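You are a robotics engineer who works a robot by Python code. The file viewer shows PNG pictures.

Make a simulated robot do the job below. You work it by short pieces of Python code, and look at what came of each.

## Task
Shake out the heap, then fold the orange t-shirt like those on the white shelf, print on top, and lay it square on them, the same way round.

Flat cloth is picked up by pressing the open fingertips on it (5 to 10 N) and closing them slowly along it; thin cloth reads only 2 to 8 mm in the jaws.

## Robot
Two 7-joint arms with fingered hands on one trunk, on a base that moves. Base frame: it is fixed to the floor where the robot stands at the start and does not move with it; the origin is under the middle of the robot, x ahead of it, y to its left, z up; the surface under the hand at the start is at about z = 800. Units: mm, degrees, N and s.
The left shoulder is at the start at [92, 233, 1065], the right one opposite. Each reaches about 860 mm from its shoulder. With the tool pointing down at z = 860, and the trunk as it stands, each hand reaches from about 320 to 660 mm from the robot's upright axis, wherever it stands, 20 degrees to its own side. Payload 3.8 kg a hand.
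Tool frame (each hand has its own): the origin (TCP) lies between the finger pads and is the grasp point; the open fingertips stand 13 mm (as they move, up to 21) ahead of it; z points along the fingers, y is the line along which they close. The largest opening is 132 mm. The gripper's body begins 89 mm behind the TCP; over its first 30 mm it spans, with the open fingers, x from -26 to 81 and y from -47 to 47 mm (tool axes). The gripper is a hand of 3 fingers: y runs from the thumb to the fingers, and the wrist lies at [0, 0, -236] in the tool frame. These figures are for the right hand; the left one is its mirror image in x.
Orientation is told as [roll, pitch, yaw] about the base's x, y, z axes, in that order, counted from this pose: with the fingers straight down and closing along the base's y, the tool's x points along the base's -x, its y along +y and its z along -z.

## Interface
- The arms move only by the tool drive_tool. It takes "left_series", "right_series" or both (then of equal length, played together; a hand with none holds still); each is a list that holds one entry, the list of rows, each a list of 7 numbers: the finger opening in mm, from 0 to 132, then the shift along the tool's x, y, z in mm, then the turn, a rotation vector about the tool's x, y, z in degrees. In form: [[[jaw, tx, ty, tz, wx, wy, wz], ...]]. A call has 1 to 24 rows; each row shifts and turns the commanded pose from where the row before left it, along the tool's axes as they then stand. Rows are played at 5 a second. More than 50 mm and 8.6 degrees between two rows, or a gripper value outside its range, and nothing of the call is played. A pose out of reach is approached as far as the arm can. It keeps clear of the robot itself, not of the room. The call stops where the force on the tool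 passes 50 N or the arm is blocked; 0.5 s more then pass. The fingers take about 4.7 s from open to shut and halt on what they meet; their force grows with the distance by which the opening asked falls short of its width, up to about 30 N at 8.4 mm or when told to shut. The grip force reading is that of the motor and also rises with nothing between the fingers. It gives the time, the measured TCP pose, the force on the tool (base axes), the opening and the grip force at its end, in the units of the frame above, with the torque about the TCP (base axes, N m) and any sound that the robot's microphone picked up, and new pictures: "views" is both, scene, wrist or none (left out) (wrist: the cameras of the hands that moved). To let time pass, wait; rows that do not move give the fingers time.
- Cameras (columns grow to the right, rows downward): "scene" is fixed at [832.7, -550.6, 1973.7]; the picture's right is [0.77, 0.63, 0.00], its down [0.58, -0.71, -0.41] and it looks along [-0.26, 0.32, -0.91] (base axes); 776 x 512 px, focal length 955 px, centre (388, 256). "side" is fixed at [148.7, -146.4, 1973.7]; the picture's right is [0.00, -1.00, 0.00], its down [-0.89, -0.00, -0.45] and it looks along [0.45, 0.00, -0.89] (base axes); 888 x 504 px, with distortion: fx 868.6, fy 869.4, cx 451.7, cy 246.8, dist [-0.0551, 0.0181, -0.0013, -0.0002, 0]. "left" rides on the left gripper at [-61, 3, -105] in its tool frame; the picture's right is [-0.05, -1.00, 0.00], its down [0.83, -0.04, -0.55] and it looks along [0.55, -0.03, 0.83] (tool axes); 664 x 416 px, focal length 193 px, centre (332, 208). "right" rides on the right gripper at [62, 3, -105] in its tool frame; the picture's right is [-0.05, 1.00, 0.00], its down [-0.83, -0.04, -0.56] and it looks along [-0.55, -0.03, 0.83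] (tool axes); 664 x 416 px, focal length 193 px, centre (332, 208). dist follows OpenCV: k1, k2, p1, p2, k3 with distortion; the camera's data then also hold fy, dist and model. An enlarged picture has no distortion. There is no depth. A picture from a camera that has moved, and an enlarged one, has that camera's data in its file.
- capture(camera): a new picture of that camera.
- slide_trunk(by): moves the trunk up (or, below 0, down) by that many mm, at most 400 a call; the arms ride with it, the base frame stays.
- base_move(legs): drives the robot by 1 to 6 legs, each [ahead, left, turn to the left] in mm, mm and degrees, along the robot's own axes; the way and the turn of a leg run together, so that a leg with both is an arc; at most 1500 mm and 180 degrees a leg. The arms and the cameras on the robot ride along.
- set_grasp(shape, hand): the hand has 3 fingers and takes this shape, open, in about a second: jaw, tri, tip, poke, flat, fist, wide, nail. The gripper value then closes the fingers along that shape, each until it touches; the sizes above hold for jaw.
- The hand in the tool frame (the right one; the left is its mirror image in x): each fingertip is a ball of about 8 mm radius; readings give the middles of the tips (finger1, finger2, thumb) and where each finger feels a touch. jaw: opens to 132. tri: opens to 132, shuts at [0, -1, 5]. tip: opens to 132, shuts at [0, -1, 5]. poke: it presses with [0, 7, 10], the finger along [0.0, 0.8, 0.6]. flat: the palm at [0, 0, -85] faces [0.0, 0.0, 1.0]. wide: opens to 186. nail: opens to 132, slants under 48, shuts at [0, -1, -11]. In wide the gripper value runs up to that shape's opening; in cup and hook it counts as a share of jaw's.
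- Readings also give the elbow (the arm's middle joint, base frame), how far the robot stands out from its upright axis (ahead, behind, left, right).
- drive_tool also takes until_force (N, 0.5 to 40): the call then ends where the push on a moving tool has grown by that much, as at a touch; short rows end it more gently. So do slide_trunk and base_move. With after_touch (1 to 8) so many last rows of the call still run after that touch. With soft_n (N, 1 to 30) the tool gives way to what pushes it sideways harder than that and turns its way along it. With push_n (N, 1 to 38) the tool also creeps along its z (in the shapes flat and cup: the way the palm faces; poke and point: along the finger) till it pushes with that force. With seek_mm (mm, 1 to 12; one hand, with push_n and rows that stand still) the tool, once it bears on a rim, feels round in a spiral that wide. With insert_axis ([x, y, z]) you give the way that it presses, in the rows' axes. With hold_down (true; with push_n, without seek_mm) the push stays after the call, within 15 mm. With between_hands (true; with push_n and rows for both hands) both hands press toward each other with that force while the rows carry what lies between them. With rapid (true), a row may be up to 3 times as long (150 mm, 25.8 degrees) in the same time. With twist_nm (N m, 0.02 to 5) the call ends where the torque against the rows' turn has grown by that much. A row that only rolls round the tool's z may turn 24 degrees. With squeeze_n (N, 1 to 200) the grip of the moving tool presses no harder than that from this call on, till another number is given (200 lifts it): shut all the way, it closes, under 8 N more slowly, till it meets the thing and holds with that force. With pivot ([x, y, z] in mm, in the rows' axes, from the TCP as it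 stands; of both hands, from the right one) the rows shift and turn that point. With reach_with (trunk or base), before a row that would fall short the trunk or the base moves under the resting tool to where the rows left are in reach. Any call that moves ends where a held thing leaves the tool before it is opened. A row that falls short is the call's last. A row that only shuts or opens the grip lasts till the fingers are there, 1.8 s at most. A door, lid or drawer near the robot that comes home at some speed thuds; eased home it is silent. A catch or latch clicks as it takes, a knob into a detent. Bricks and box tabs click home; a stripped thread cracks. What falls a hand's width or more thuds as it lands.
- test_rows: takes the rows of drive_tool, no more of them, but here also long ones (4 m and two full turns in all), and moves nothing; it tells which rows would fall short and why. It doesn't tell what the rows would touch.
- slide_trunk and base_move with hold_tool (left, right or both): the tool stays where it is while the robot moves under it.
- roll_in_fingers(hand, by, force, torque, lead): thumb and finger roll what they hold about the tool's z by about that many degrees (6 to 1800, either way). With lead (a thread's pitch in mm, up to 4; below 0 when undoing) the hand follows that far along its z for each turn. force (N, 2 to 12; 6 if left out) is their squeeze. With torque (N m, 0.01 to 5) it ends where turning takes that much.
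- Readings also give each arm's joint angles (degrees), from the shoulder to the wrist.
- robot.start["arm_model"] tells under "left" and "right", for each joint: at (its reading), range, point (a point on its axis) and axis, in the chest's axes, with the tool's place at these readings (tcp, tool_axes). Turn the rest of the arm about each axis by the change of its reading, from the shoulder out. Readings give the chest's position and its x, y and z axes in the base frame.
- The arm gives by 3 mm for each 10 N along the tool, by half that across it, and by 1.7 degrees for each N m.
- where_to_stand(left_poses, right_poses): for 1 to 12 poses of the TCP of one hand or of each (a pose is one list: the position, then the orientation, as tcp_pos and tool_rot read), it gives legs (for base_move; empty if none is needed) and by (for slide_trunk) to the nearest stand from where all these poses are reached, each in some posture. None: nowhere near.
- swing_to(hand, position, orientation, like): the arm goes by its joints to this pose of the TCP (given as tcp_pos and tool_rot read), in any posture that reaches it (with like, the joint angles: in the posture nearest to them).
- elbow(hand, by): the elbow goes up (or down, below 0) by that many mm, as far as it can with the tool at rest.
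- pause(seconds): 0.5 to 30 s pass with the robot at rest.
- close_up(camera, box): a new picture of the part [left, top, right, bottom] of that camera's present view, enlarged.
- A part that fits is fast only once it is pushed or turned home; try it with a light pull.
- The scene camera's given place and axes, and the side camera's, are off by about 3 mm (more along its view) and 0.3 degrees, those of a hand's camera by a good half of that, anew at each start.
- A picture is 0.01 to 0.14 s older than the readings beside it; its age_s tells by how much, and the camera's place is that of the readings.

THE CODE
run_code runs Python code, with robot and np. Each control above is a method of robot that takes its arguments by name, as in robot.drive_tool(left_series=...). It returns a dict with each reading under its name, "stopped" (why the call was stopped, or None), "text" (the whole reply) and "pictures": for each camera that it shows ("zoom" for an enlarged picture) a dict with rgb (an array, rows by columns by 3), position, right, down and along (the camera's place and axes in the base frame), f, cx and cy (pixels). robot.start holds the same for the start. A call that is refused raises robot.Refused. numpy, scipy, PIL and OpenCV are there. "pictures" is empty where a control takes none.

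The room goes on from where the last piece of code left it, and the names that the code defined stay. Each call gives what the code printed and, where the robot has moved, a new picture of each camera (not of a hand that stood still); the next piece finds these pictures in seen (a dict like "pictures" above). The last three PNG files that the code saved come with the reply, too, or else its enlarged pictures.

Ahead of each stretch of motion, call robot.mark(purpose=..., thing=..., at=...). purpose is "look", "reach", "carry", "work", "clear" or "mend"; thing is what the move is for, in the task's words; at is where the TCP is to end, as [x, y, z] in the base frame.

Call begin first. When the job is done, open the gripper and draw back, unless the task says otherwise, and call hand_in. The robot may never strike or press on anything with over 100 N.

Request:
begin()

```text
The code runs in /workdir/runs/start0.
clock: 0.0
left_tcp_pos: [440.6, 17.4, 996.7]
left_tool_rot: [-0.1, 0.3, 0.1]
left_ft_force: [0.0, 0.0, 0.0]
left_wrist_torque: [0.0, 0.0, 0.0]
left_finger_gap: 132.0
left_finger_force: 0.1
left_shape: jaw
left_fingertips: [[-12.5, 74.2, 4.4], [12.2, 74.0, 4.9], [0.0, -74.9, 3.4]]
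left_joint angles: [135.3, 48.6, -72.8, 100.3, -67.1, 97.1, -5.9]
left_elbow: [384.3, 307.0, 1184.8]
right_tcp_pos: [409.5, -292.6, 1054.3]
right_tool_rot: [0.1, 0.0, 0.0]
right_ft_force: [0.0, 0.0, 0.0]
right_wrist_torque: [0.0, 0.0, 0.0]
right_finger_gap: 132.0
right_finger_force: 0.0
right_shape: jaw
right_fingertips: [[12.0, 74.1, 5.0], [-12.5, 75.2, 5.7], [-0.3, -75.5, 3.1]]
right_joint angles: [152.6, 94.7, -91.9, 112.8, -58.7, 104.5, 141.9]
right_elbow: [214.2, -501.1, 1201.1]
trunk travel left (down, up): [-353.0, 128.0]
robot x, y, heading: [0.6, -0.8, 0.0]
stands out: [530.0, 280.0, 360.0, 570.0]
chest position: [46.0, -0.0, 1052.3]
chest axes: [[0.8764, 0.0, -0.4816], [0.0, 1.0, 0.0], [0.4816, 0.0, 0.8764]]
at 0 s; pictures: scene, right, left, side
```

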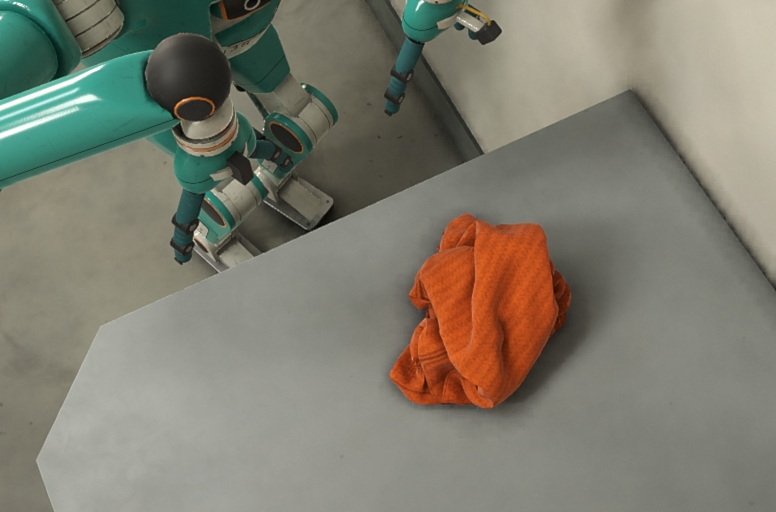

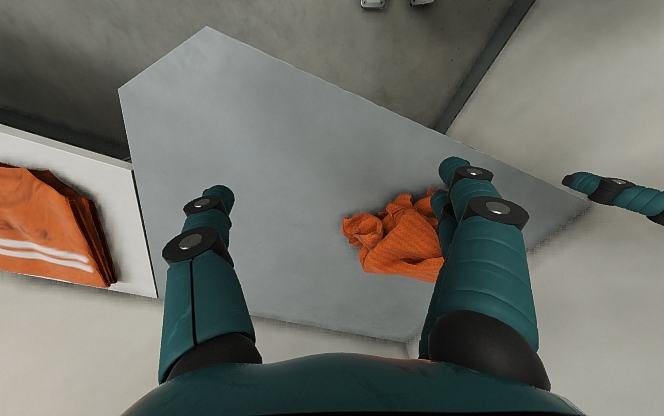

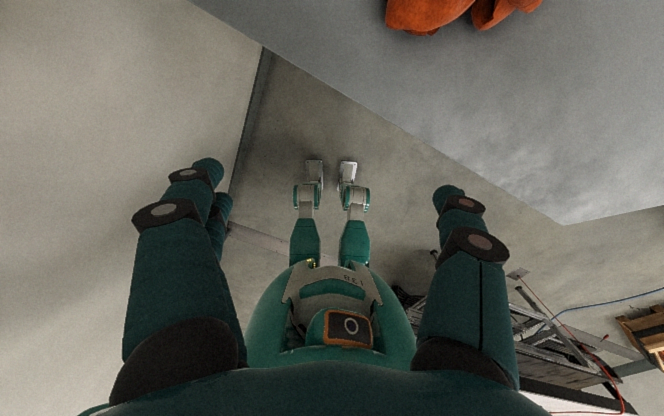

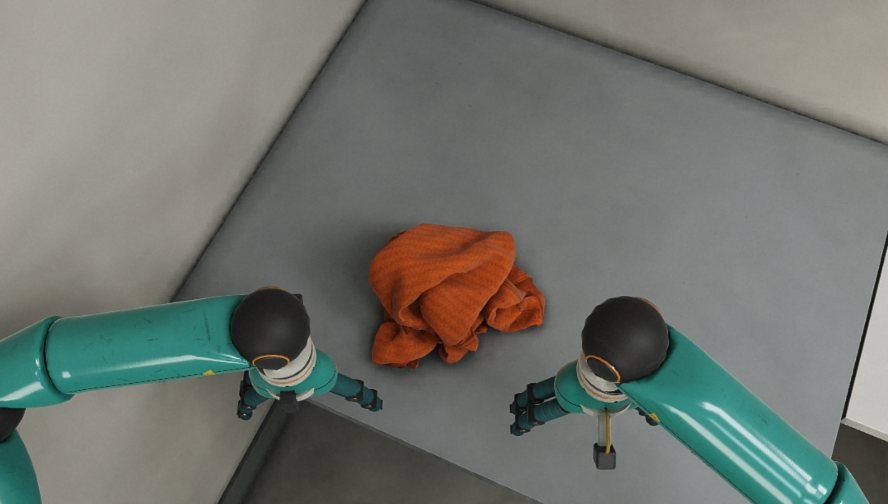

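```python
import numpy as np, cv2, json
from PIL import Image
print(robot.start.keys())
P=robot.start['pictures']
for k,v in P.items():
    print(k,{a:(b if a!='rgb' else b.shape) for a,b in v.items()})
print(robot.start['arm_model'])
def ray(p,u,v):
    if 'dist' in p and p['dist'] is not None:
        K=np.array([[p['f'],0,p['cx']],[0,p.get('fy',p['f']),p['cy']],[0,0,1]])
        x,y=cv2.undistortPoints(np.array([[[u,v]]],float),K,np.array(p['dist'],float))[0,0]
    else:
        x=(u-p['cx'])/p['f'];y=(v-p['cy'])/p['f']
    return np.array(p['right'])*x+np.array(p['down'])*y+np.array(p['along'])
def onz(p,u,v,z=800):
    d=ray(p,u,v);o=np.array(p['position']);return o+d*(z-o[2])/d[2]
for uv in [(630,90),(101,325),(37,460),(485,153),(775,290),(52,511)]:
    print('scene',uv,onz(P['scene'],*uv).round())
for uv in [(172,299),(368,0),(478,0),(887,145),(887,235),(835,458),(312,402),(535,503),(845,420),(887,440)]:
    print('side',uv,onz(P['side'],*uv).round())
for uv in [(207,26),(119,90),(132,165),(158,297),(410,342),(590,205),(0,125),(0,167),(100,205),(112,287),(0,270)]:
    print('right',uv,onz(P['right'],*uv).round())
r=robot.close_up(camera='right',box=[0,100,200,320])
r=robot.close_up(camera='scene',box=[360,190,600,430])
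r=robot.close_up(camera='side',box=[340,200,570,390])
```

```text
dict_keys(['stopped', 'text', 'clock', 'left_tcp_pos', 'left_tool_rot', 'left_ft_force', 'left_wrist_torque', 'left_finger_gap', 'left_finger_force', 'left_shape', 'left_fingertips', 'left_joint angles', 'left_elbow', 'right_tcp_pos', 'right_tool_rot', 'right_ft_force', 'right_wrist_torque', 'right_finger_gap', 'right_finger_force', 'right_shape', 'right_fingertips', 'right_joint angles', 'right_elbow', 'trunk travel left (down, up)', 'robot x, y, heading', 'stands out', 'chest position', 'chest axes', 'pictures', 'arm_model'])
scene {'position': array([ 832.7, -550.6, 1973.7]), 'right': array([0.7733, 0.634 , 0.    ]), 'down': array([ 0.5785, -0.7057, -0.4091]), 'along': array([-0.2594,  0.3164, -0.9125]), 'f': 955.4, 'cx': 388.0, 'cy': 256.0, 'age_s': 0.039, 'rgb': (512, 776, 3)}
right {'position': array([ 348.2, -288.8, 1159.4]), 'right': array([0.0532, 0.9986, 0.0017]), 'down': array([ 0.8299, -0.0453,  0.5562]), 'along': array([ 0.5555, -0.0282, -0.831 ]), 'f': 192.9, 'cx': 332.0, 'cy': 208.0, 'age_s': 0.023, 'rgb': (416, 664, 3)}
left {'position': array([ 502.9,   22.5, 1102.5]), 'right': array([ 0.0526, -0.9986,  0.0019]), 'down': array([-0.8285, -0.0426,  0.5584]), 'along': array([-0.5576, -0.0309, -0.8296]), 'f': 192.9, 'cx': 332.0, 'cy': 208.0, 'age_s': 0.02, 'rgb': (416, 664, 3)}
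side {'position': array([ 148.7, -146.4, 1973.7]), 'right': array([ 0.0013, -1.    ,  0.    ]), 'down': array([-0.8922, -0.0012, -0.4516]), 'along': array([ 4.516e-01,  6.000e-04, -8.922e-01]), 'f': 868.6, 'cx': 451.7, 'cy': 246.8, 'fy': 869.4, 'dist': array([-0.0551,  0.0181, -0.0013, -0.0002,  0.    ]), 'model': 'radial', 'age_s': 0.015, 'rgb': (504, 888, 3)}
{'left': {'at': [135.26, 48.58, -72.77, 100.28, -67.09, 97.12, -5.89], 'range': [[-66.0, 170.0], [-23.0, 147.0], [-147.0, 147.0], [2.0, 144.0], [-164.0, 164.0], [-115.0, 115.0], [-172.0, 172.0]], 'point': [[20.0, 173.9, 0.0], [34.4, 232.6, 33.3], [92.5, 263.4, 104.2], [232.2, 307.3, 278.5], [253.3, 217.6, 316.6], [259.4, 18.0, 349.1], [285.7, 17.8, 300.7]], 'axis': [[0.0, -0.9553, -0.2955], [-0.7103, -0.208, 0.6724], [-0.6009, -0.3184, -0.7332], [0.7871, -0.0753, -0.6123], [-0.0302, 0.9866, -0.1603], [0.874, 0.1039, 0.4748], [-0.4776, 0.0025, 0.8786]], 'slides': [False, False, False, False, False, False, False], 'tcp': [372.3, 17.4, 141.4], 'tool_axes': [[-0.8786, -0.0013, -0.4776], [0.0, 1.0, -0.0028], [0.4776, -0.0025, -0.8786]]}, 'right': {'at': [152.61, 94.75, -91.92, 112.78, -58.75, 104.5, 141.87], 'range': [[-66.0, 170.0], [-23.0, 147.0], [-147.0, 147.0], [2.0, 144.0], [-164.0, 164.0], [-115.0, 115.0], [-172.0, 172.0]], 'point': [[20.0, -173.9, 0.0], [29.4, -231.5, 36.8], [39.0, -316.3, 82.4], [75.5, -500.6, 210.9], [122.1, -446.8, 280.8], [203.6, -292.8, 383.7], [230.1, -292.7, 335.5]], 'axis': [[0.0, -0.9553, 0.2955], [0.8879, -0.1359, -0.4395], [0.0991, -0.8764, 0.4713], [-0.8723, 0.1514, 0.4649], [0.403, 0.7609, 0.5085], [-0.6892, 0.618, -0.3784], [0.4821, 0.0012, -0.8761]], 'slides': [False, False, False, False, False, False, False], 'tcp': [317.6, -292.5, 176.6], 'tool_axes': [[-0.8761, 0.0007, -0.4821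], [0.0, 1.0, 0.0014], [0.4821, 0.0012, -0.8761]]}}
scene (630, 90) [604. 286. 800.]
scene (101, 325) [ 272. -457.  800.]
scene (37, 460) [ 340. -629.  800.]
scene (485, 153) [504.  67. 800.]
scene (775, 290) [927. 143. 800.]
scene (52, 511) [ 400. -660.  800.]
side (172, 299) [656. 268. 800.]
side (368, 0) [1233.    4.  800.]
side (478, 0) [1234. -192.  800.]
side (887, 145) [ 929. -856.  800.]
side (887, 235) [ 764. -818.  800.]
side (835, 458) [ 420. -669.  800.]
side (312, 402) [500.  49. 800.]
side (535, 503) [ 363. -256.  800.]
side (845, 420) [ 473. -694.  800.]
side (887, 440) [ 444. -747.  800.]
right (207, 26) [ 279. -456.  800.]
right (119, 90) [ 345. -627.  800.]
right (132, 165) [ 467. -685.  800.]
right (158, 297) [ 904. -882.  800.]
right (410, 342) [1282.  -10.  800.]
right (590, 205) [612. 273. 800.]
right (0, 125) [ 384. -867.  800.]
right (0, 167) [ 457. -945.  800.]
right (100, 205) [ 553. -813.  800.]
right (112, 287) [ 844. -993.  800.]
right (0, 270) [  749. -1255.   800.]
at 0 s; pictures: 002_zoom.png, 003_zoom.png, 004_zoom.png
```

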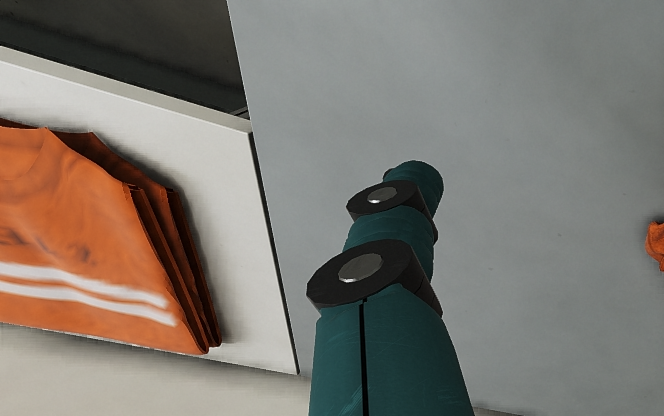

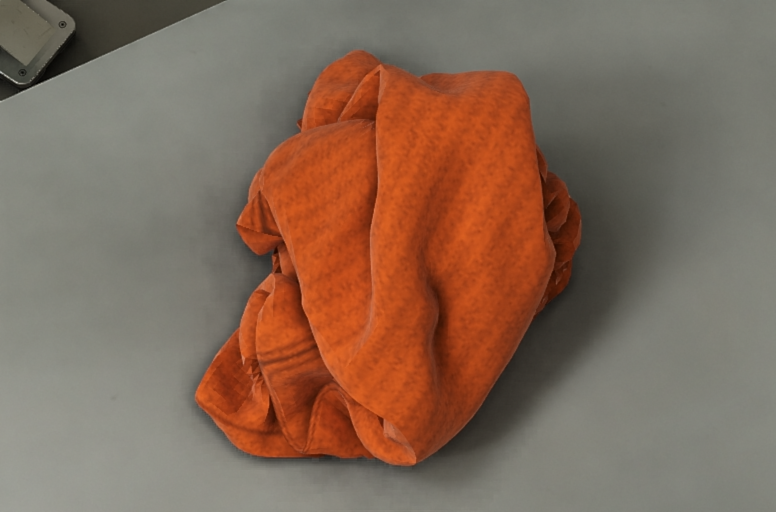

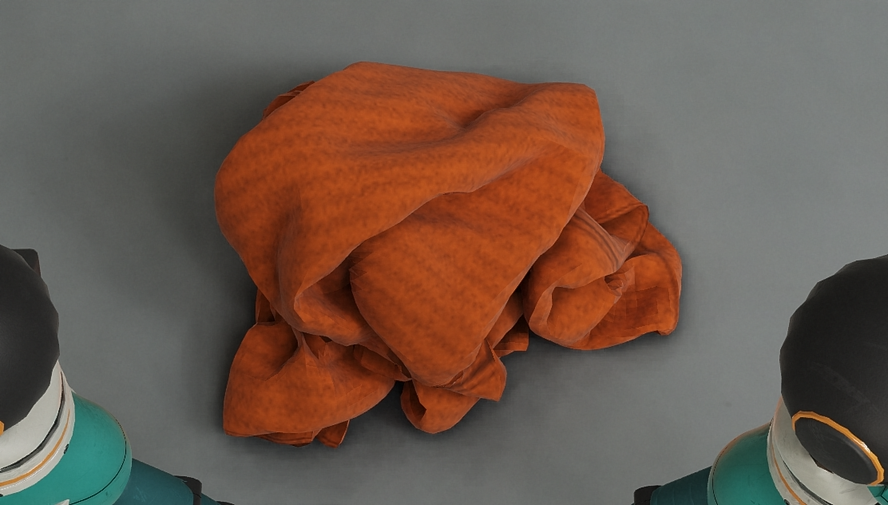

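```python
from scipy.spatial.transform import Rotation as Rot
TH=np.radians(-24.1)
EX=np.array([np.cos(TH),np.sin(TH),0]);EY=np.array([-np.sin(TH),np.cos(TH),0]);EZ=np.array([0,0,1.])
RT=np.stack([EX,EY,EZ],1)
def T2B(p): return RT@np.array(p,float)
def B2T(p): return RT.T@np.array(p,float)
def proj(p,X):
    X=np.asarray(X,float)-np.array(p['position'])
    z=X@np.array(p['along']);x=X@np.array(p['right'])/z;y=X@np.array(p['down'])/z
    if p.get('dist') is not None:
        k1,k2,p1,p2,k3=p['dist'];r2=x*x+y*y;f=1+k1*r2+k2*r2**2+k3*r2**3
        x,y=x*f+2*p1*x*y+p2*(r2+2*x*x),y*f+p1*(r2+2*y*y)+2*p2*x*y
    u=p['cx']+p['f']*x;v=p['cy']+p.get('fy',p['f'])*y
    return np.where(z>1,u,-1e4),np.where(z>1,v,-1e4)
def top(p,xr=(380,1220),yr=(-480,540),z=800,s=1.0,grid=100,name=None):
    xs=np.arange(xr[1],xr[0],-1/s);ys=np.arange(yr[1],yr[0],-1/s)
    Y,X=np.meshgrid(ys,xs)
    W=X[...,None]*EX+Y[...,None]*EY+z*EZ
    u,v=proj(p,W)
    im=cv2.remap(np.ascontiguousarray(p['rgb']),u.astype(np.float32),v.astype(np.float32),cv2.INTER_CUBIC)
    if grid:
        o=im.copy()
        for x in range(int(np.ceil(xr[0]/grid))*grid,int(xr[1]),grid):
            r=int((xr[1]-x)*s);cv2.line(o,(0,r),(o.shape[1],r),(255,255,255),1)
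        for y in range(int(np.ceil(yr[0]/grid))*grid,int(yr[1]),grid):
            c=int((yr[1]-y)*s);cv2.line(o,(c,0),(c,o.shape[0]),(255,255,255),1)
        im=cv2.addWeighted(im,.8,o,.2,0)
        for x in range(int(np.ceil(xr[0]/grid))*grid,int(xr[1]),grid):
            r=int((xr[1]-x)*s);cv2.putText(im,str(x),(2,r-2),0,.4,(255,255,0),1)
        for y in range(int(np.ceil(yr[0]/grid))*grid,int(yr[1]),grid):
            c=int((yr[1]-y)*s);cv2.putText(im,str(y),(c+2,12),0,.4,(255,255,0),1)
    if name: Image.fromarray(im).save(name)
    return im
z=robot.close_up(camera='right',box=[0,140,160,300])['pictures']['zoom']
print({a:b for a,b in z.items() if a!='rgb'})
top(z,(650,1250),(-950,-400),z=820,s=1.3,grid=50,name='a.png')
top(P['side'],name='b.png');top(P['scene'],name='c.png')
```

```text
{'position': array([ 348.2, -288.8, 1159.4]), 'right': array([0.0532, 0.9986, 0.0017]), 'down': array([ 0.8299, -0.0453,  0.5562]), 'along': array([ 0.5555, -0.0282, -0.831 ]), 'f': 501.6, 'cx': 863.2, 'cy': 176.8, 'age_s': 0.023}
at 0 s; pictures: a.png, b.png, c.png
```

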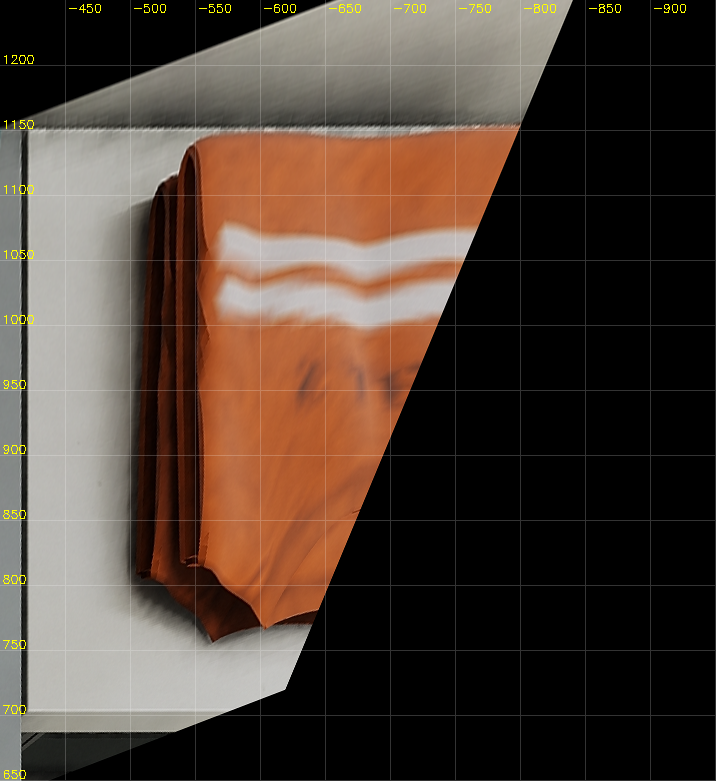

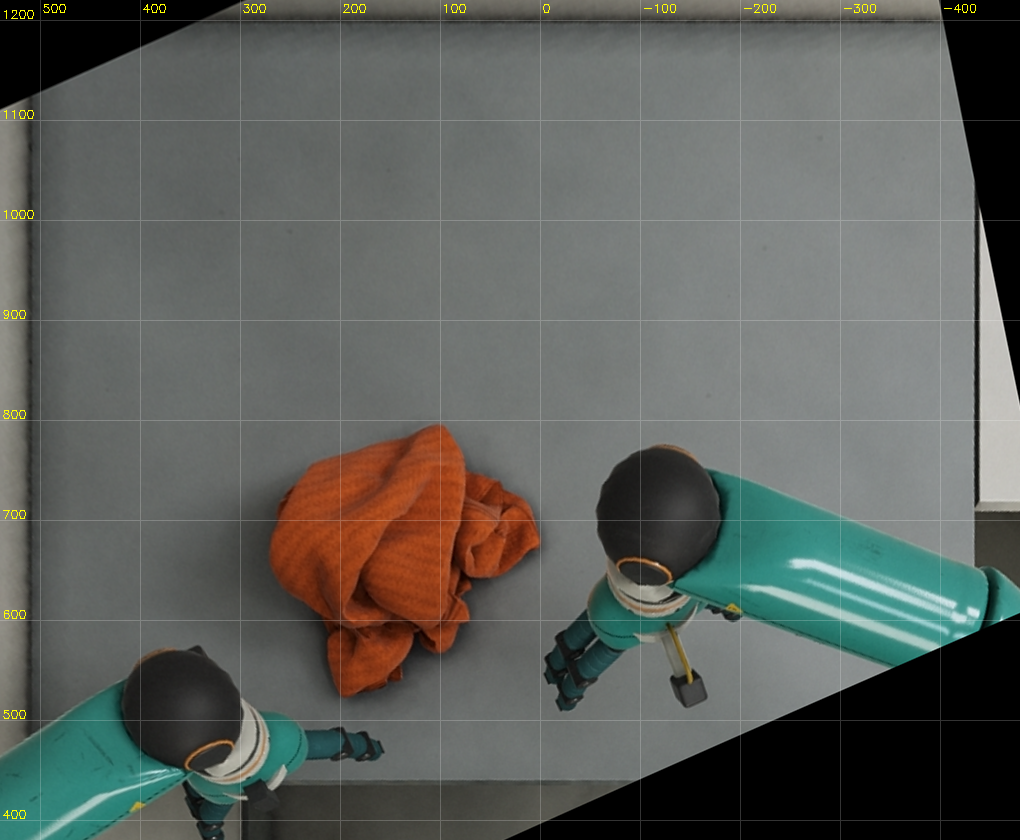

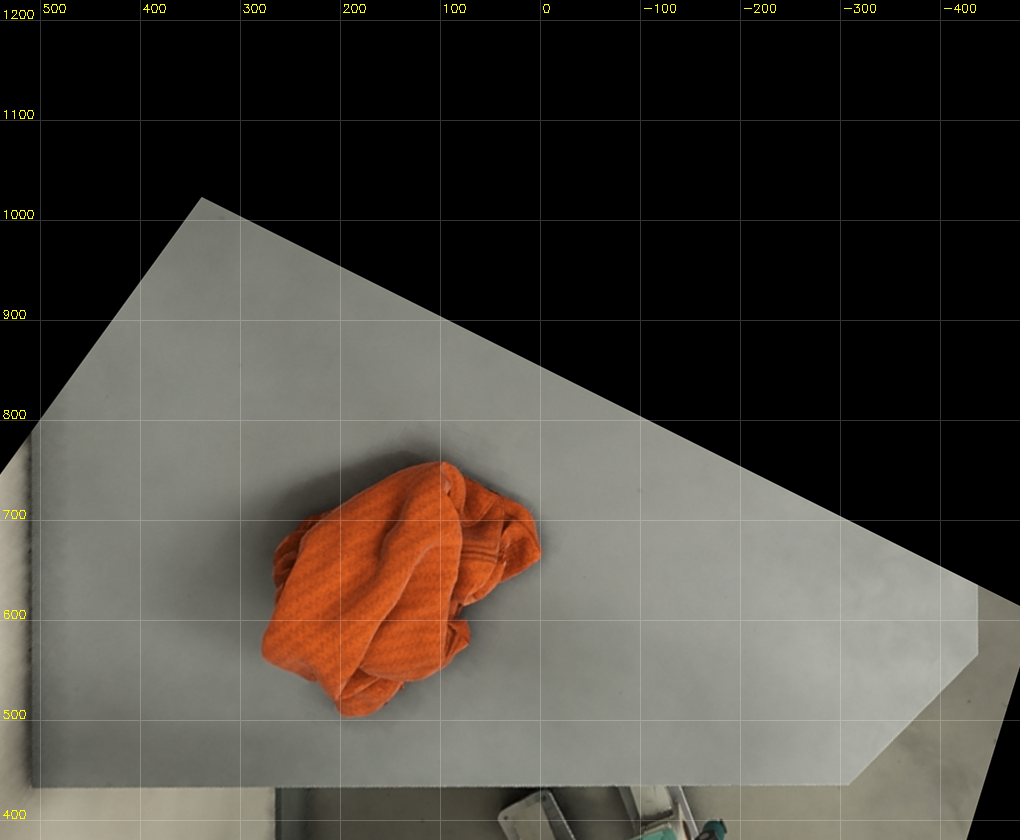

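```python
def zoom(cam,box,name=None,gamma=1.0):
    z=robot.close_up(camera=cam,box=[int(b) for b in box])['pictures']['zoom']
    if name:
        im=z['rgb']
        if gamma!=1: im=(255*(im/255.)**gamma).astype(np.uint8)
        Image.fromarray(im).save(name)
    return z
z1=zoom('scene',[370,310,510,410],'a.png',.8)
z2=zoom('side',[430,255,570,345],'b.png',.8)
z3=zoom('side',[355,295,505,380],'c.png',.8)
```

```text
at 0 s; pictures: a.png, b.png, c.png
```

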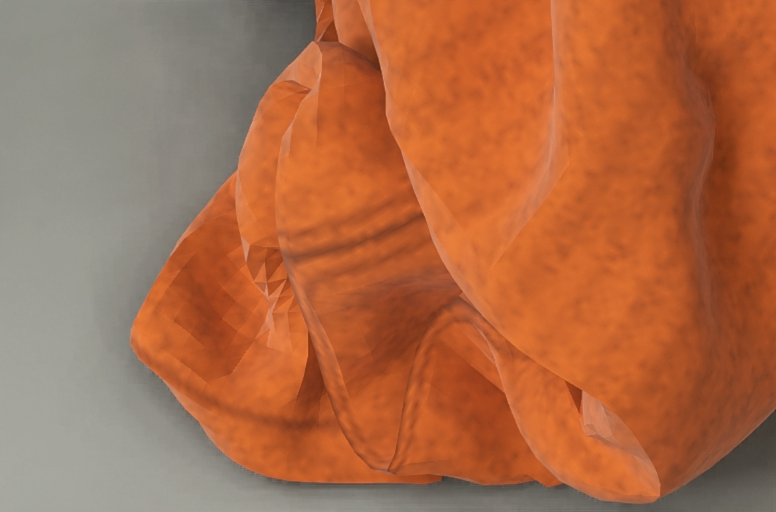

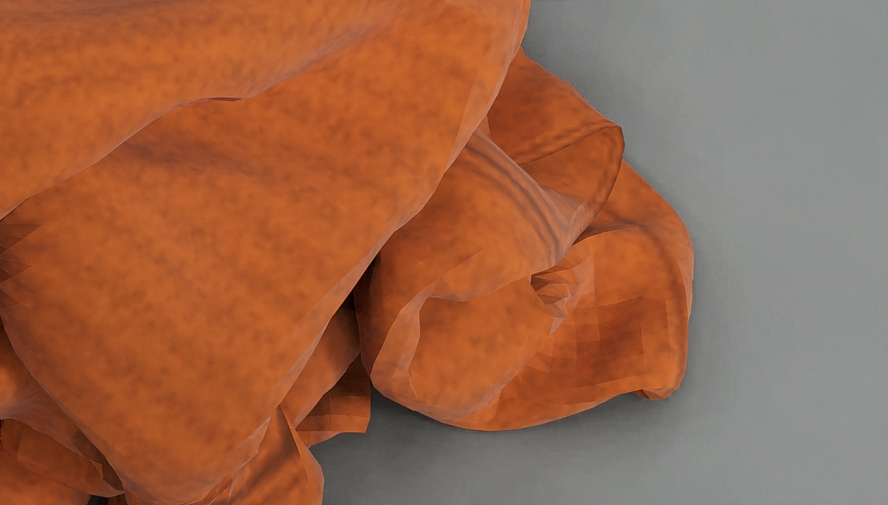

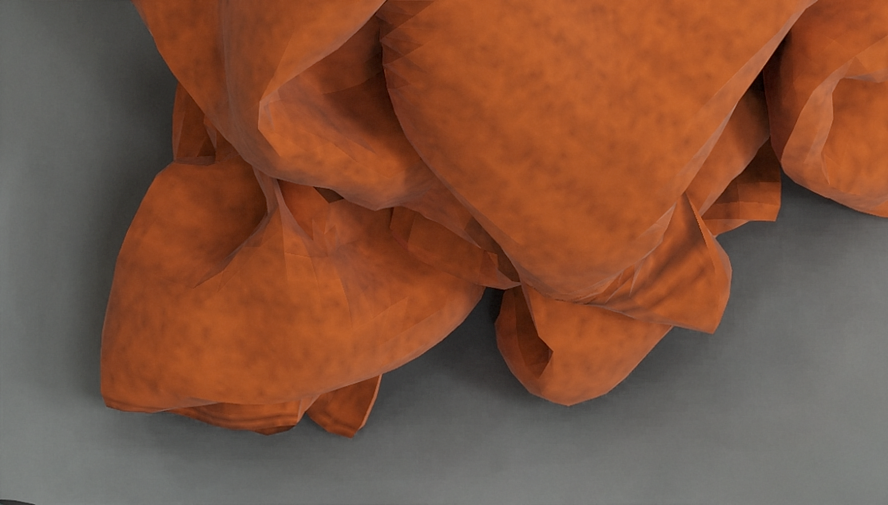

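```python
def tri(obs):
    A=np.zeros((3,3));b=np.zeros(3)
    for p,u,v in obs:
        d=ray(p,u,v);d/=np.linalg.norm(d);M=np.eye(3)-np.outer(d,d);A+=M;b+=M@np.array(p['position'])
    X=np.linalg.solve(A,b)
    err=[np.linalg.norm(np.cross(ray(p,u,v)/np.linalg.norm(ray(p,u,v)),X-np.array(p['position']))) for p,u,v in obs]
    return X,np.round(err,1)
print('toe',onz(P['scene'],333,200,20),onz(P['scene'],308,229,20),onz(P['left'],315,160,20),onz(P['right'],372,9,20))
zl=zoom('left',[230,140,430,380],'a.png',.7)
zs=zoom('scene',[130,0,400,280],'b.png',.7)
print(tri([(P['scene'],325,105),(P['left'],306,186)]))
print(B2T(tri([(z1,390,470),(z2,622,128)])[0]),tri([(z1,390,470),(z2,622,128)])[1])
print(B2T(tri([(z1,132,340),(z2,675,395)])[0]),tri([(z1,132,340),(z2,675,395)])[1])
print(B2T(tri([(z1,415,215),(z2,470,140)])[0]),tri([(z1,415,215),(z2,470,140)])[1])
print(B2T(tri([(z1,290,260),(z2,560,245)])[0]),tri([(z1,290,260),(z2,560,245)])[1])
```

```text
toe [ 89.88213386 155.80748876  20.        ] [94.31899649 63.64446499 20.        ] [104.99883063  98.15807643  20.        ] [ 113.24170371 -105.77089741   20.        ]
(array([177.26096118,  96.12053482, 535.00356052]), array([24.1, 24.1]))
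[728.78069411  37.98042033 822.30530211] [0.2 0.2]
[669.06540286  -1.56946947 812.09654236] [0.3 0.3]
[687.54341256  65.24587755 870.59123102] [1.6 1.6]
[678.84870051  36.53106807 851.05610072] [1. 1.]
at 0 s; pictures: a.png, b.png
```

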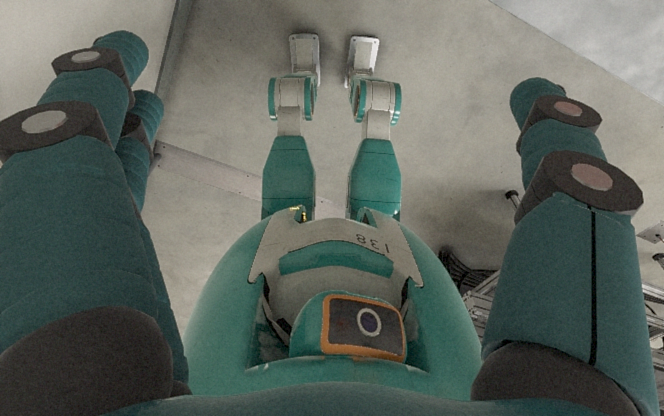

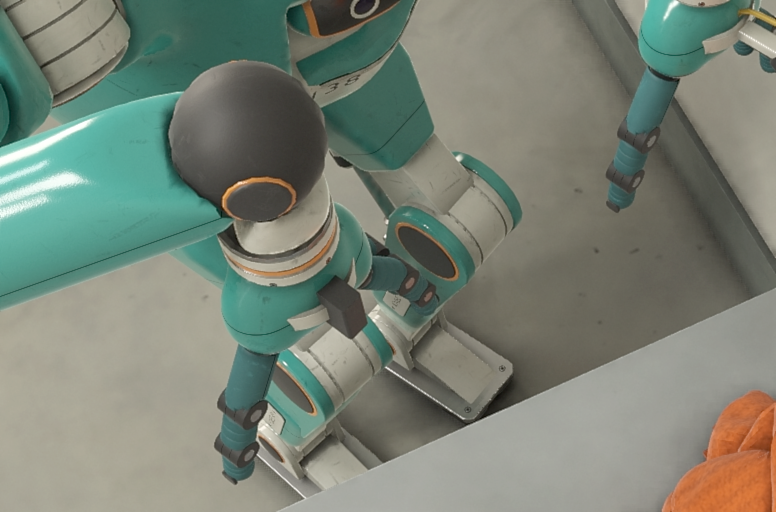

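```python
print(tri([(zl,367,321),(zs,370,3)]),tri([(zl,375,245),(zs,345,85)]),tri([(zl,281,78),(zs,515,200)]))
AM=robot.start['arm_model']
R0=np.diag([-1.,1,-1])
S=dict(robot.start)
def upd(r):
    for k,v in r.items():
        if k not in('pictures','text'): S[k]=v
    return r
def Rof(rpy): return Rot.from_euler('xyz',rpy,degrees=True).as_matrix()@R0
def rpyof(R): return Rot.from_matrix(R@R0.T).as_euler('xyz',degrees=True)
def pose(h): return np.array(S[h+'_tcp_pos'],float),Rof(S[h+'_tool_rot'])
def fk(h,q,cp=None,cR=None):
    m=AM[h]
    if cp is None: cp=np.array(S['chest position']);cR=np.array(S['chest axes']).T
    R=np.eye(3);t=np.zeros(3);pts=[];axs=[]
    for i in range(7):
        a=np.array(m['axis'][i]);p=np.array(m['point'][i])
        pts.append(cp+cR@(R@p+t));axs.append(cR@R@a)
        Ri=Rot.from_rotvec(a/np.linalg.norm(a)*np.radians(q[i]-m['at'][i])).as_matrix()
        t=R@(p-Ri@p)+t;R=R@Ri
    return cp+cR@(R@np.array(m['tcp'])+t),cR@R@np.array(m['tool_axes']).T,np.array(pts),np.array(axs)
for h in('left','right'):
    p,R,pts,axs=fk(h,S[h+'_joint angles']);print(p.round(1),rpyof(R).round(1),pts.round())
print(S['chest axes'])
zz=zoom('scene',[0,0,400,264],'a.png',.8)
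```

```text
(array([171.16134147, -23.09250403, 950.34250325]), array([2.4, 2.4])) (array([147.00891014, -43.27759049, 851.84326075]), array([2.9, 2.9])) (array([170.5578415 , 118.5725106 , 499.02756268]), array([16., 16.]))
[440.4  17.5 997. ] [-0.1  0.2  0.1] [[  64.  174. 1043.]
 [  92.  233. 1065.]
 [ 177.  263. 1099.]
 [ 384.  307. 1185.]
 [ 420.  218. 1208.]
 [ 441.   18. 1233.]
 [ 441.   18. 1178.]]
[ 409.2 -292.1 1054.1] [0.1 0.  0. ] [[  64. -174. 1043.]
 [  89. -232. 1070.]
 [ 120. -316. 1106.]
 [ 214. -500. 1201.]
 [ 288. -447. 1240.]
 [ 409. -292. 1291.]
 [ 409. -292. 1235.]]
[[0.8764, 0.0, -0.4816], [0.0, 1.0, 0.0], [0.4816, 0.0, 0.8764]]
at 0 s; pictures: a.png
```

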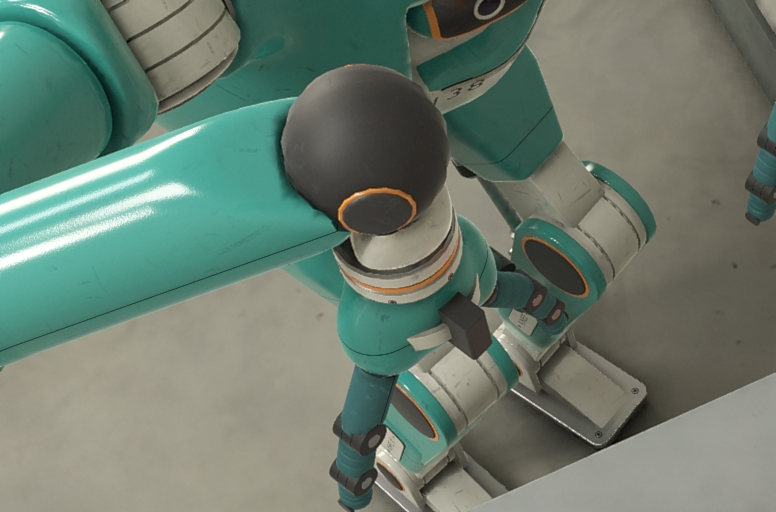

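```python
def baseT():
    x,y,h=S['robot x, y, heading'];p=B2T([x,y,0]);return np.array([p[0],p[1],h-np.degrees(TH)])
def leg_to(X,Y,H=0):
    x,y,h=S['robot x, y, heading'];t=T2B([X,Y,0]);d=t[:2]-[x,y];a=np.radians(h)
    d=np.array([[np.cos(a),np.sin(a)],[-np.sin(a),np.cos(a)]])@d
    dh=H+np.degrees(TH)-h;th=np.radians(dh)
    if abs(th)>1e-3:
        V=np.array([[np.sin(th),-(1-np.cos(th))],[1-np.cos(th),np.sin(th)]])/th;d=np.linalg.solve(V,d)
    return [float(d[0]),float(d[1]),float(dh)]
def show():
    print('t',S['clock'],'stopped',S.get('stopped'),'baseT',baseT().round(1),'trunk',S['trunk travel left (down, up)'],'out',S['stands out'])
    for h in('left','right'):
        p,R=pose(h);Rt=RT.T@R
        print(h,'T',B2T(p).round(1),'z',Rt[:,2].round(2),'y',Rt[:,1].round(2),'F',B2T(S[h+'_ft_force']).round(1),'gap',S[h+'_finger_gap'],'gf',S[h+'_finger_force'],'elb',B2T(S[h+'_elbow']).round(),'q',S[h+'_joint angles'])
robot.mark(purpose='reach',thing='orange t-shirt',at=T2B([620,-60,997]).tolist())
r=upd(robot.base_move(legs=[leg_to(180,-80,0)]));print(r['text']);show()
```

```text
clock: 2.0
left_tcp_pos: [541.2, -310.4, 997.0]
left_tool_rot: [-0.1, 0.3, -24.2]
left_ft_force: [-0.3, 0.1, 0.1]
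left_wrist_torque: [-0.03, -0.06, 0.0]
left_finger_gap: 132.0
left_finger_force: 0.0
left_shape: jaw
left_fingertips: [[-12.5, 74.2, 4.4], [12.2, 74.0, 4.9], [0.0, -74.9, 3.4]]
left_joint angles: [135.3, 48.6, -72.8, 100.3, -67.1, 97.1, -5.9]
left_elbow: [607.9, -22.0, 1185.0]
right_tcp_pos: [385.3, -580.0, 1054.1]
right_tool_rot: [0.1, 0.0, -24.3]
right_ft_force: [-0.1, -0.1, -0.2]
right_wrist_torque: [0.02, -0.02, 0.0]
right_finger_gap: 132.0
right_finger_force: 0.0
right_shape: jaw
right_fingertips: [[12.0, 74.1, 5.0], [-12.5, 75.2, 5.7], [-0.3, -75.5, 3.1]]
right_joint angles: [152.6, 94.7, -91.9, 112.8, -58.8, 104.5, 141.9]
right_elbow: [120.9, -688.9, 1201.1]
trunk travel left (down, up): [-353.0, 128.0]
robot x, y, heading: [134.5, -145.1, -24.4]
stands out: [530.0, 280.0, 360.0, 570.0]
chest position: [174.3, -164.2, 1052.4]
chest axes: [[0.7989, -0.3598, -0.4819], [0.4109, 0.9117, 0.0004], [0.4392, -0.1983, 0.8762]]
t 2.0 stopped None baseT [182.  -77.5  -0.3] trunk [-353.0, 128.0] out [530.0, 280.0, 360.0, 570.0]
left T [620.8 -62.4 997. ] z [-0.01 -0.   -1.  ] y [ 0.  1. -0.] F [-0.3 -0.   0.1] gap 132.0 gf 0.0 elb [ 564.  228. 1185.] q [135.3, 48.6, -72.8, 100.3, -67.1, 97.1, -5.9]
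right T [ 588.5 -372.1 1054.1] z [ 0.  0. -1.] y [0. 1. 0.] F [-0.1 -0.1 -0.2] gap 132.0 gf 0.0 elb [ 392. -579. 1201.] q [152.6, 94.7, -91.9, 112.8, -58.8, 104.5, 141.9]
at 2 s; pictures: scene, right, left, side
```

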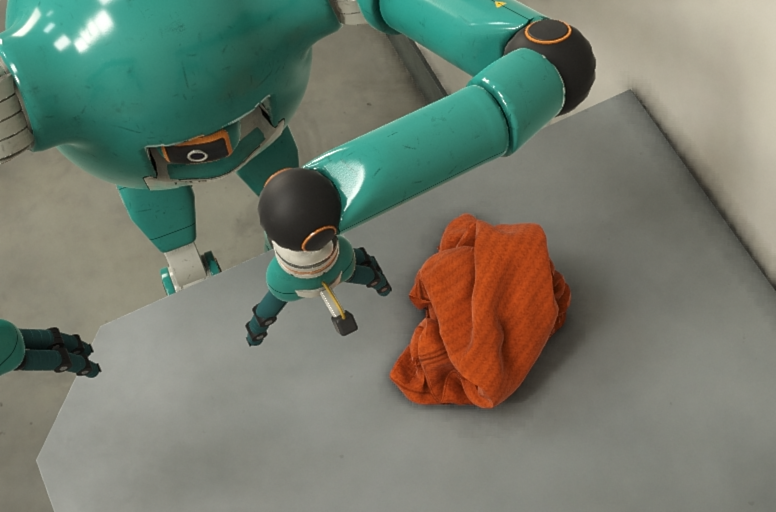

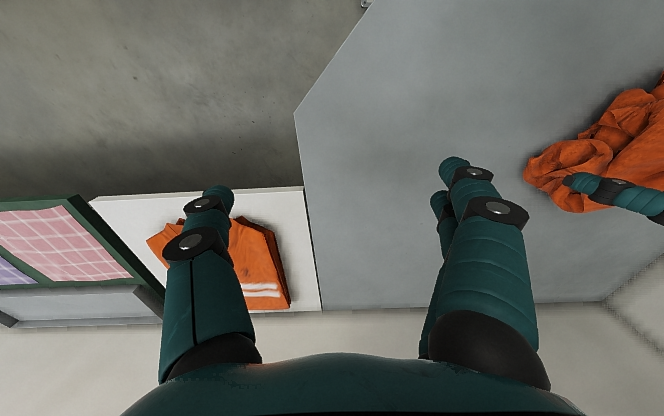

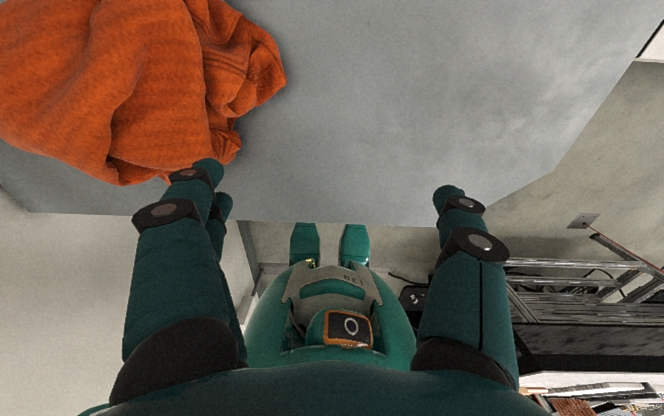

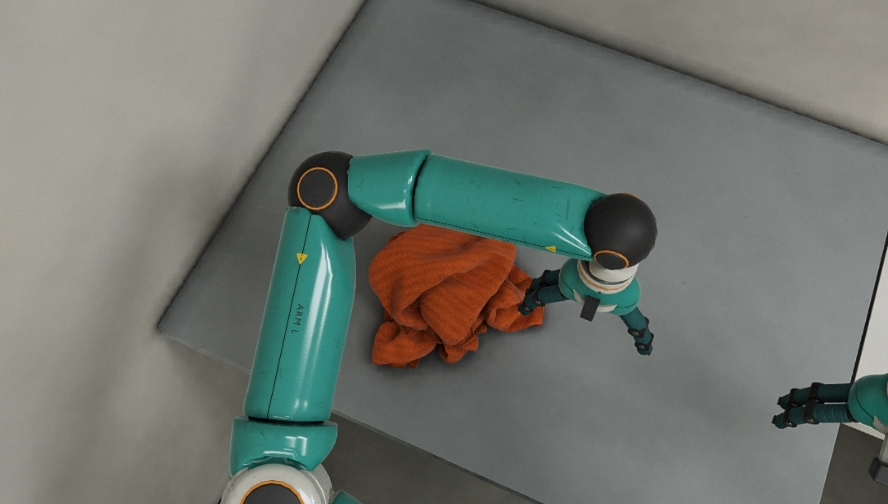

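```python
P1=dict(seen)
zA=zoom('right',[80,170,330,330],'a.png',.9)
zB=zoom('left',[160,0,320,170],'b.png',.8)
zC=zoom('right',[510,70,664,230],'c.png',.8)
```

```text
at 2 s; pictures: a.png, b.png, c.png
```

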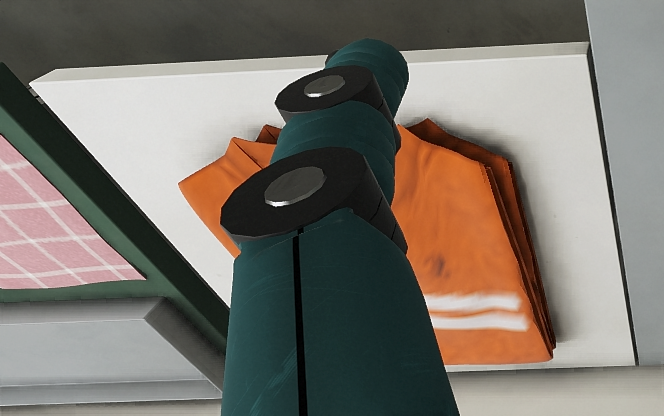

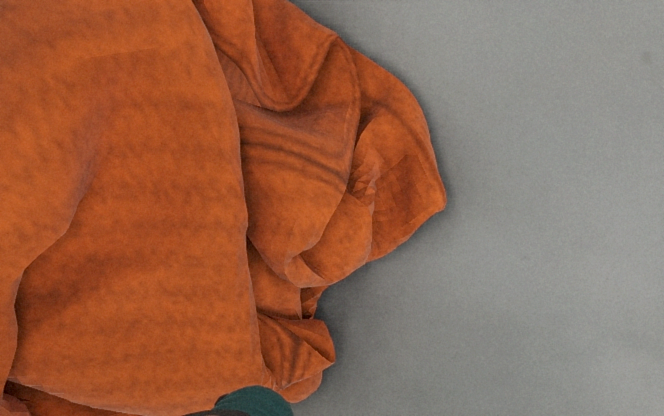

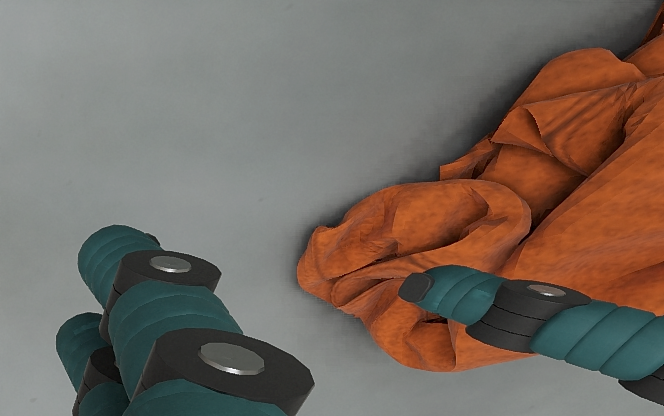

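```python
zS0=z  # zoom of the start picture of the right camera, box [0,140,160,300]
Image.fromarray(zS0['rgb']).resize((zS0['rgb'].shape[1]*2,zS0['rgb'].shape[0]*2),Image.BICUBIC).save('a.png')
zD=zoom('right',[215,205,315,320])
Image.fromarray(zD['rgb']).resize((zD['rgb'].shape[1]*2,zD['rgb'].shape[0]*2),Image.BICUBIC).save('b.png')
top(zA,(650,1250),(-1100,-400),z=850,s=1.2,grid=50,name='c.png')
```

```text
at 2 s; pictures: a.png, b.png, c.png
```

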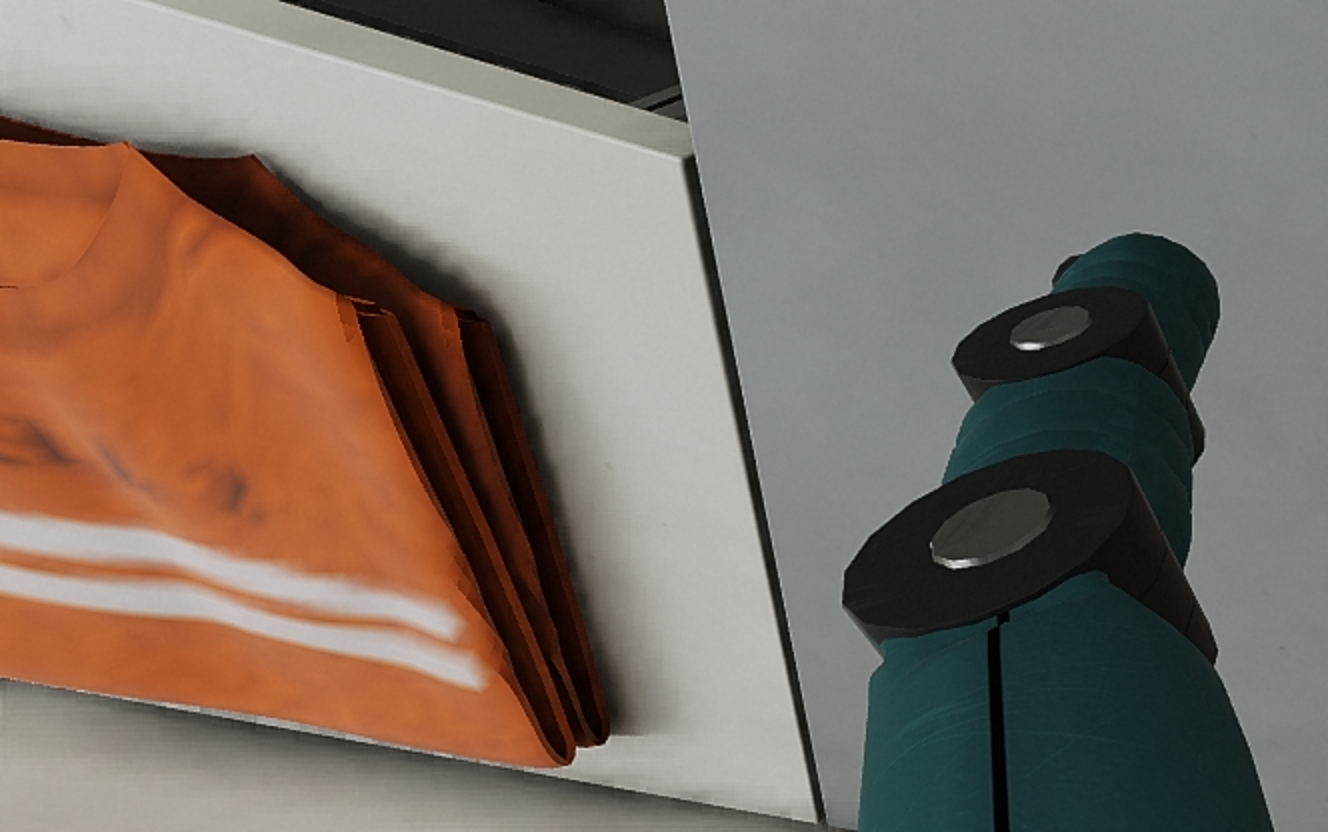

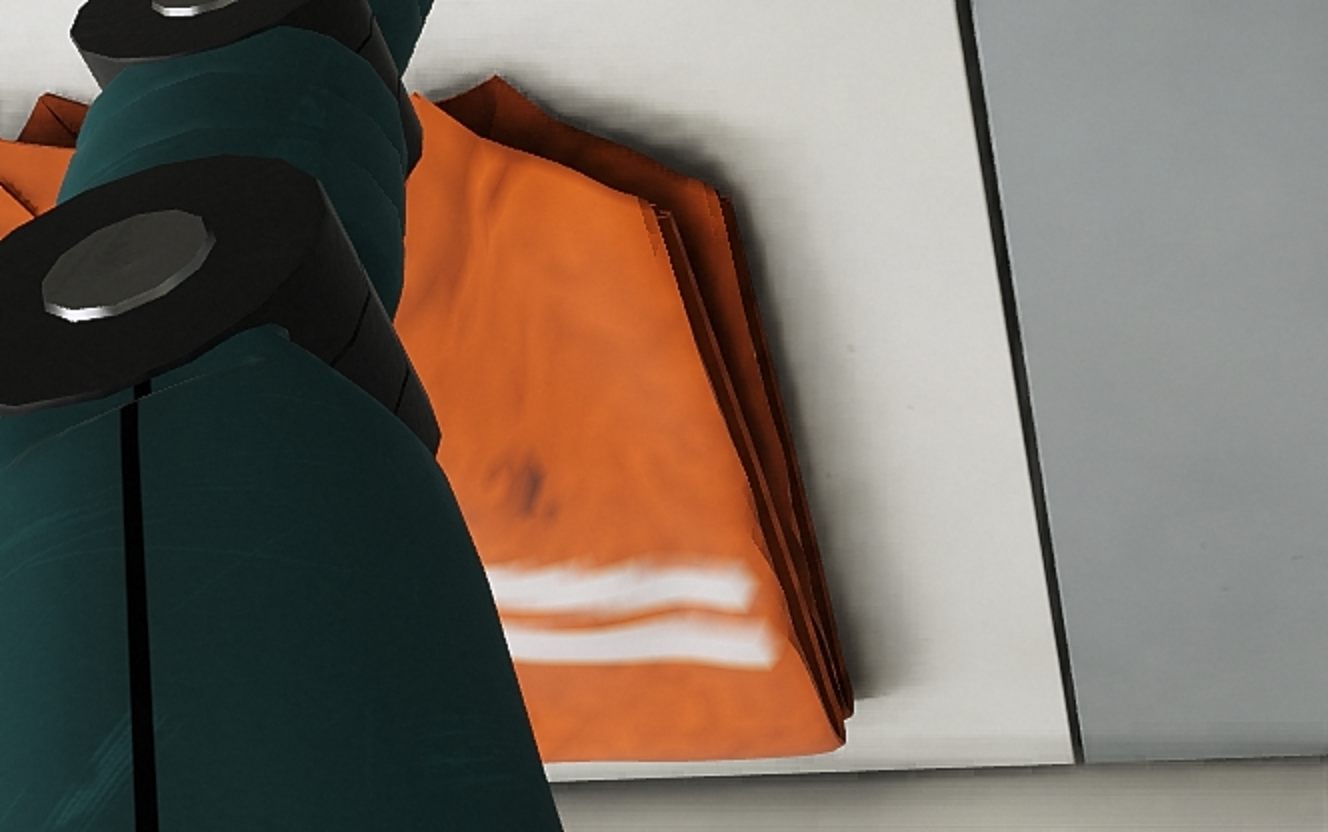

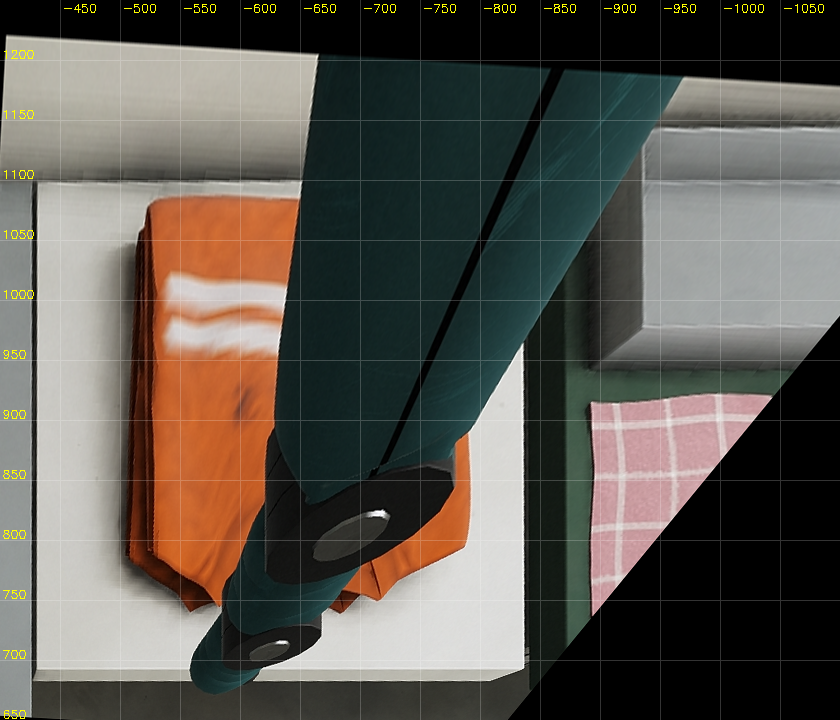

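```python
for nm,a,b in [('collar tip top',(127,143),(415,93)),('shoulder top',(337,293),(642,201)),('collar tip low',(253,155),(497,75)),('shoulder low',(440,303),(712,188)),('hem corner low',(489,322),(732,200)),('stripe',(485,688),(772,668)),('stripe2',(458,640),(748,612)),('back top',(560,766),(835,748)),('back low',(602,745),(850,715))]:
    X,e=tri([(zS0,a[0]/2,a[1]/2),(zD,b[0]/2,b[1]/2)]);print(nm,B2T(X).round(),e)
X,e=tri([(zS0,682/2,160/2),(zA,588,55)]);print('shelf corner',B2T(X).round(),e)
X,e=tri([(zS0,818/2,820/2),(zD,1075/2,765/2)]);print('shelf back corner',B2T(X).round(),e)
for zz_ in (840,850,860):
    print(zz_,B2T(onz(zA,179,184,zz_)).round(),B2T(onz(zA,233,138,zz_)).round(),B2T(onz(zA,30,85,800)).round())
```

```text
collar tip top [ 766. -602.  821.] [0.3 0.3]
shoulder top [ 800. -538.  834.] [0.6 0.6]
collar tip low [ 774. -587.  802.] [0.1 0.1]
shoulder low [ 810. -523.  817.] [0.7 0.7]
hem corner low [ 830. -525.  802.] [0.1 0.1]
stripe [1047. -549.  836.] [0.2 0.2]
stripe2 [1008. -550.  836.] [0. 0.]
back top [1122. -538.  828.] [0.6 0.6]
back low [1133. -537.  808.] [0.9 0.9]
shelf corner [ 721. -439.  799.] [0.2 0.2]
shelf back corner [1197. -441.  797.] [0.6 0.6]
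840 [ 804. -799.  840.] [ 758. -727.  840.] [ 722. -912.  800.]
850 [ 796. -786.  850.] [ 751. -715.  850.] [ 722. -912.  800.]
860 [ 787. -772.  860.] [ 744. -704.  860.] [ 722. -912.  800.]
at 2 s; pictures: none, as the robot has not moved
```

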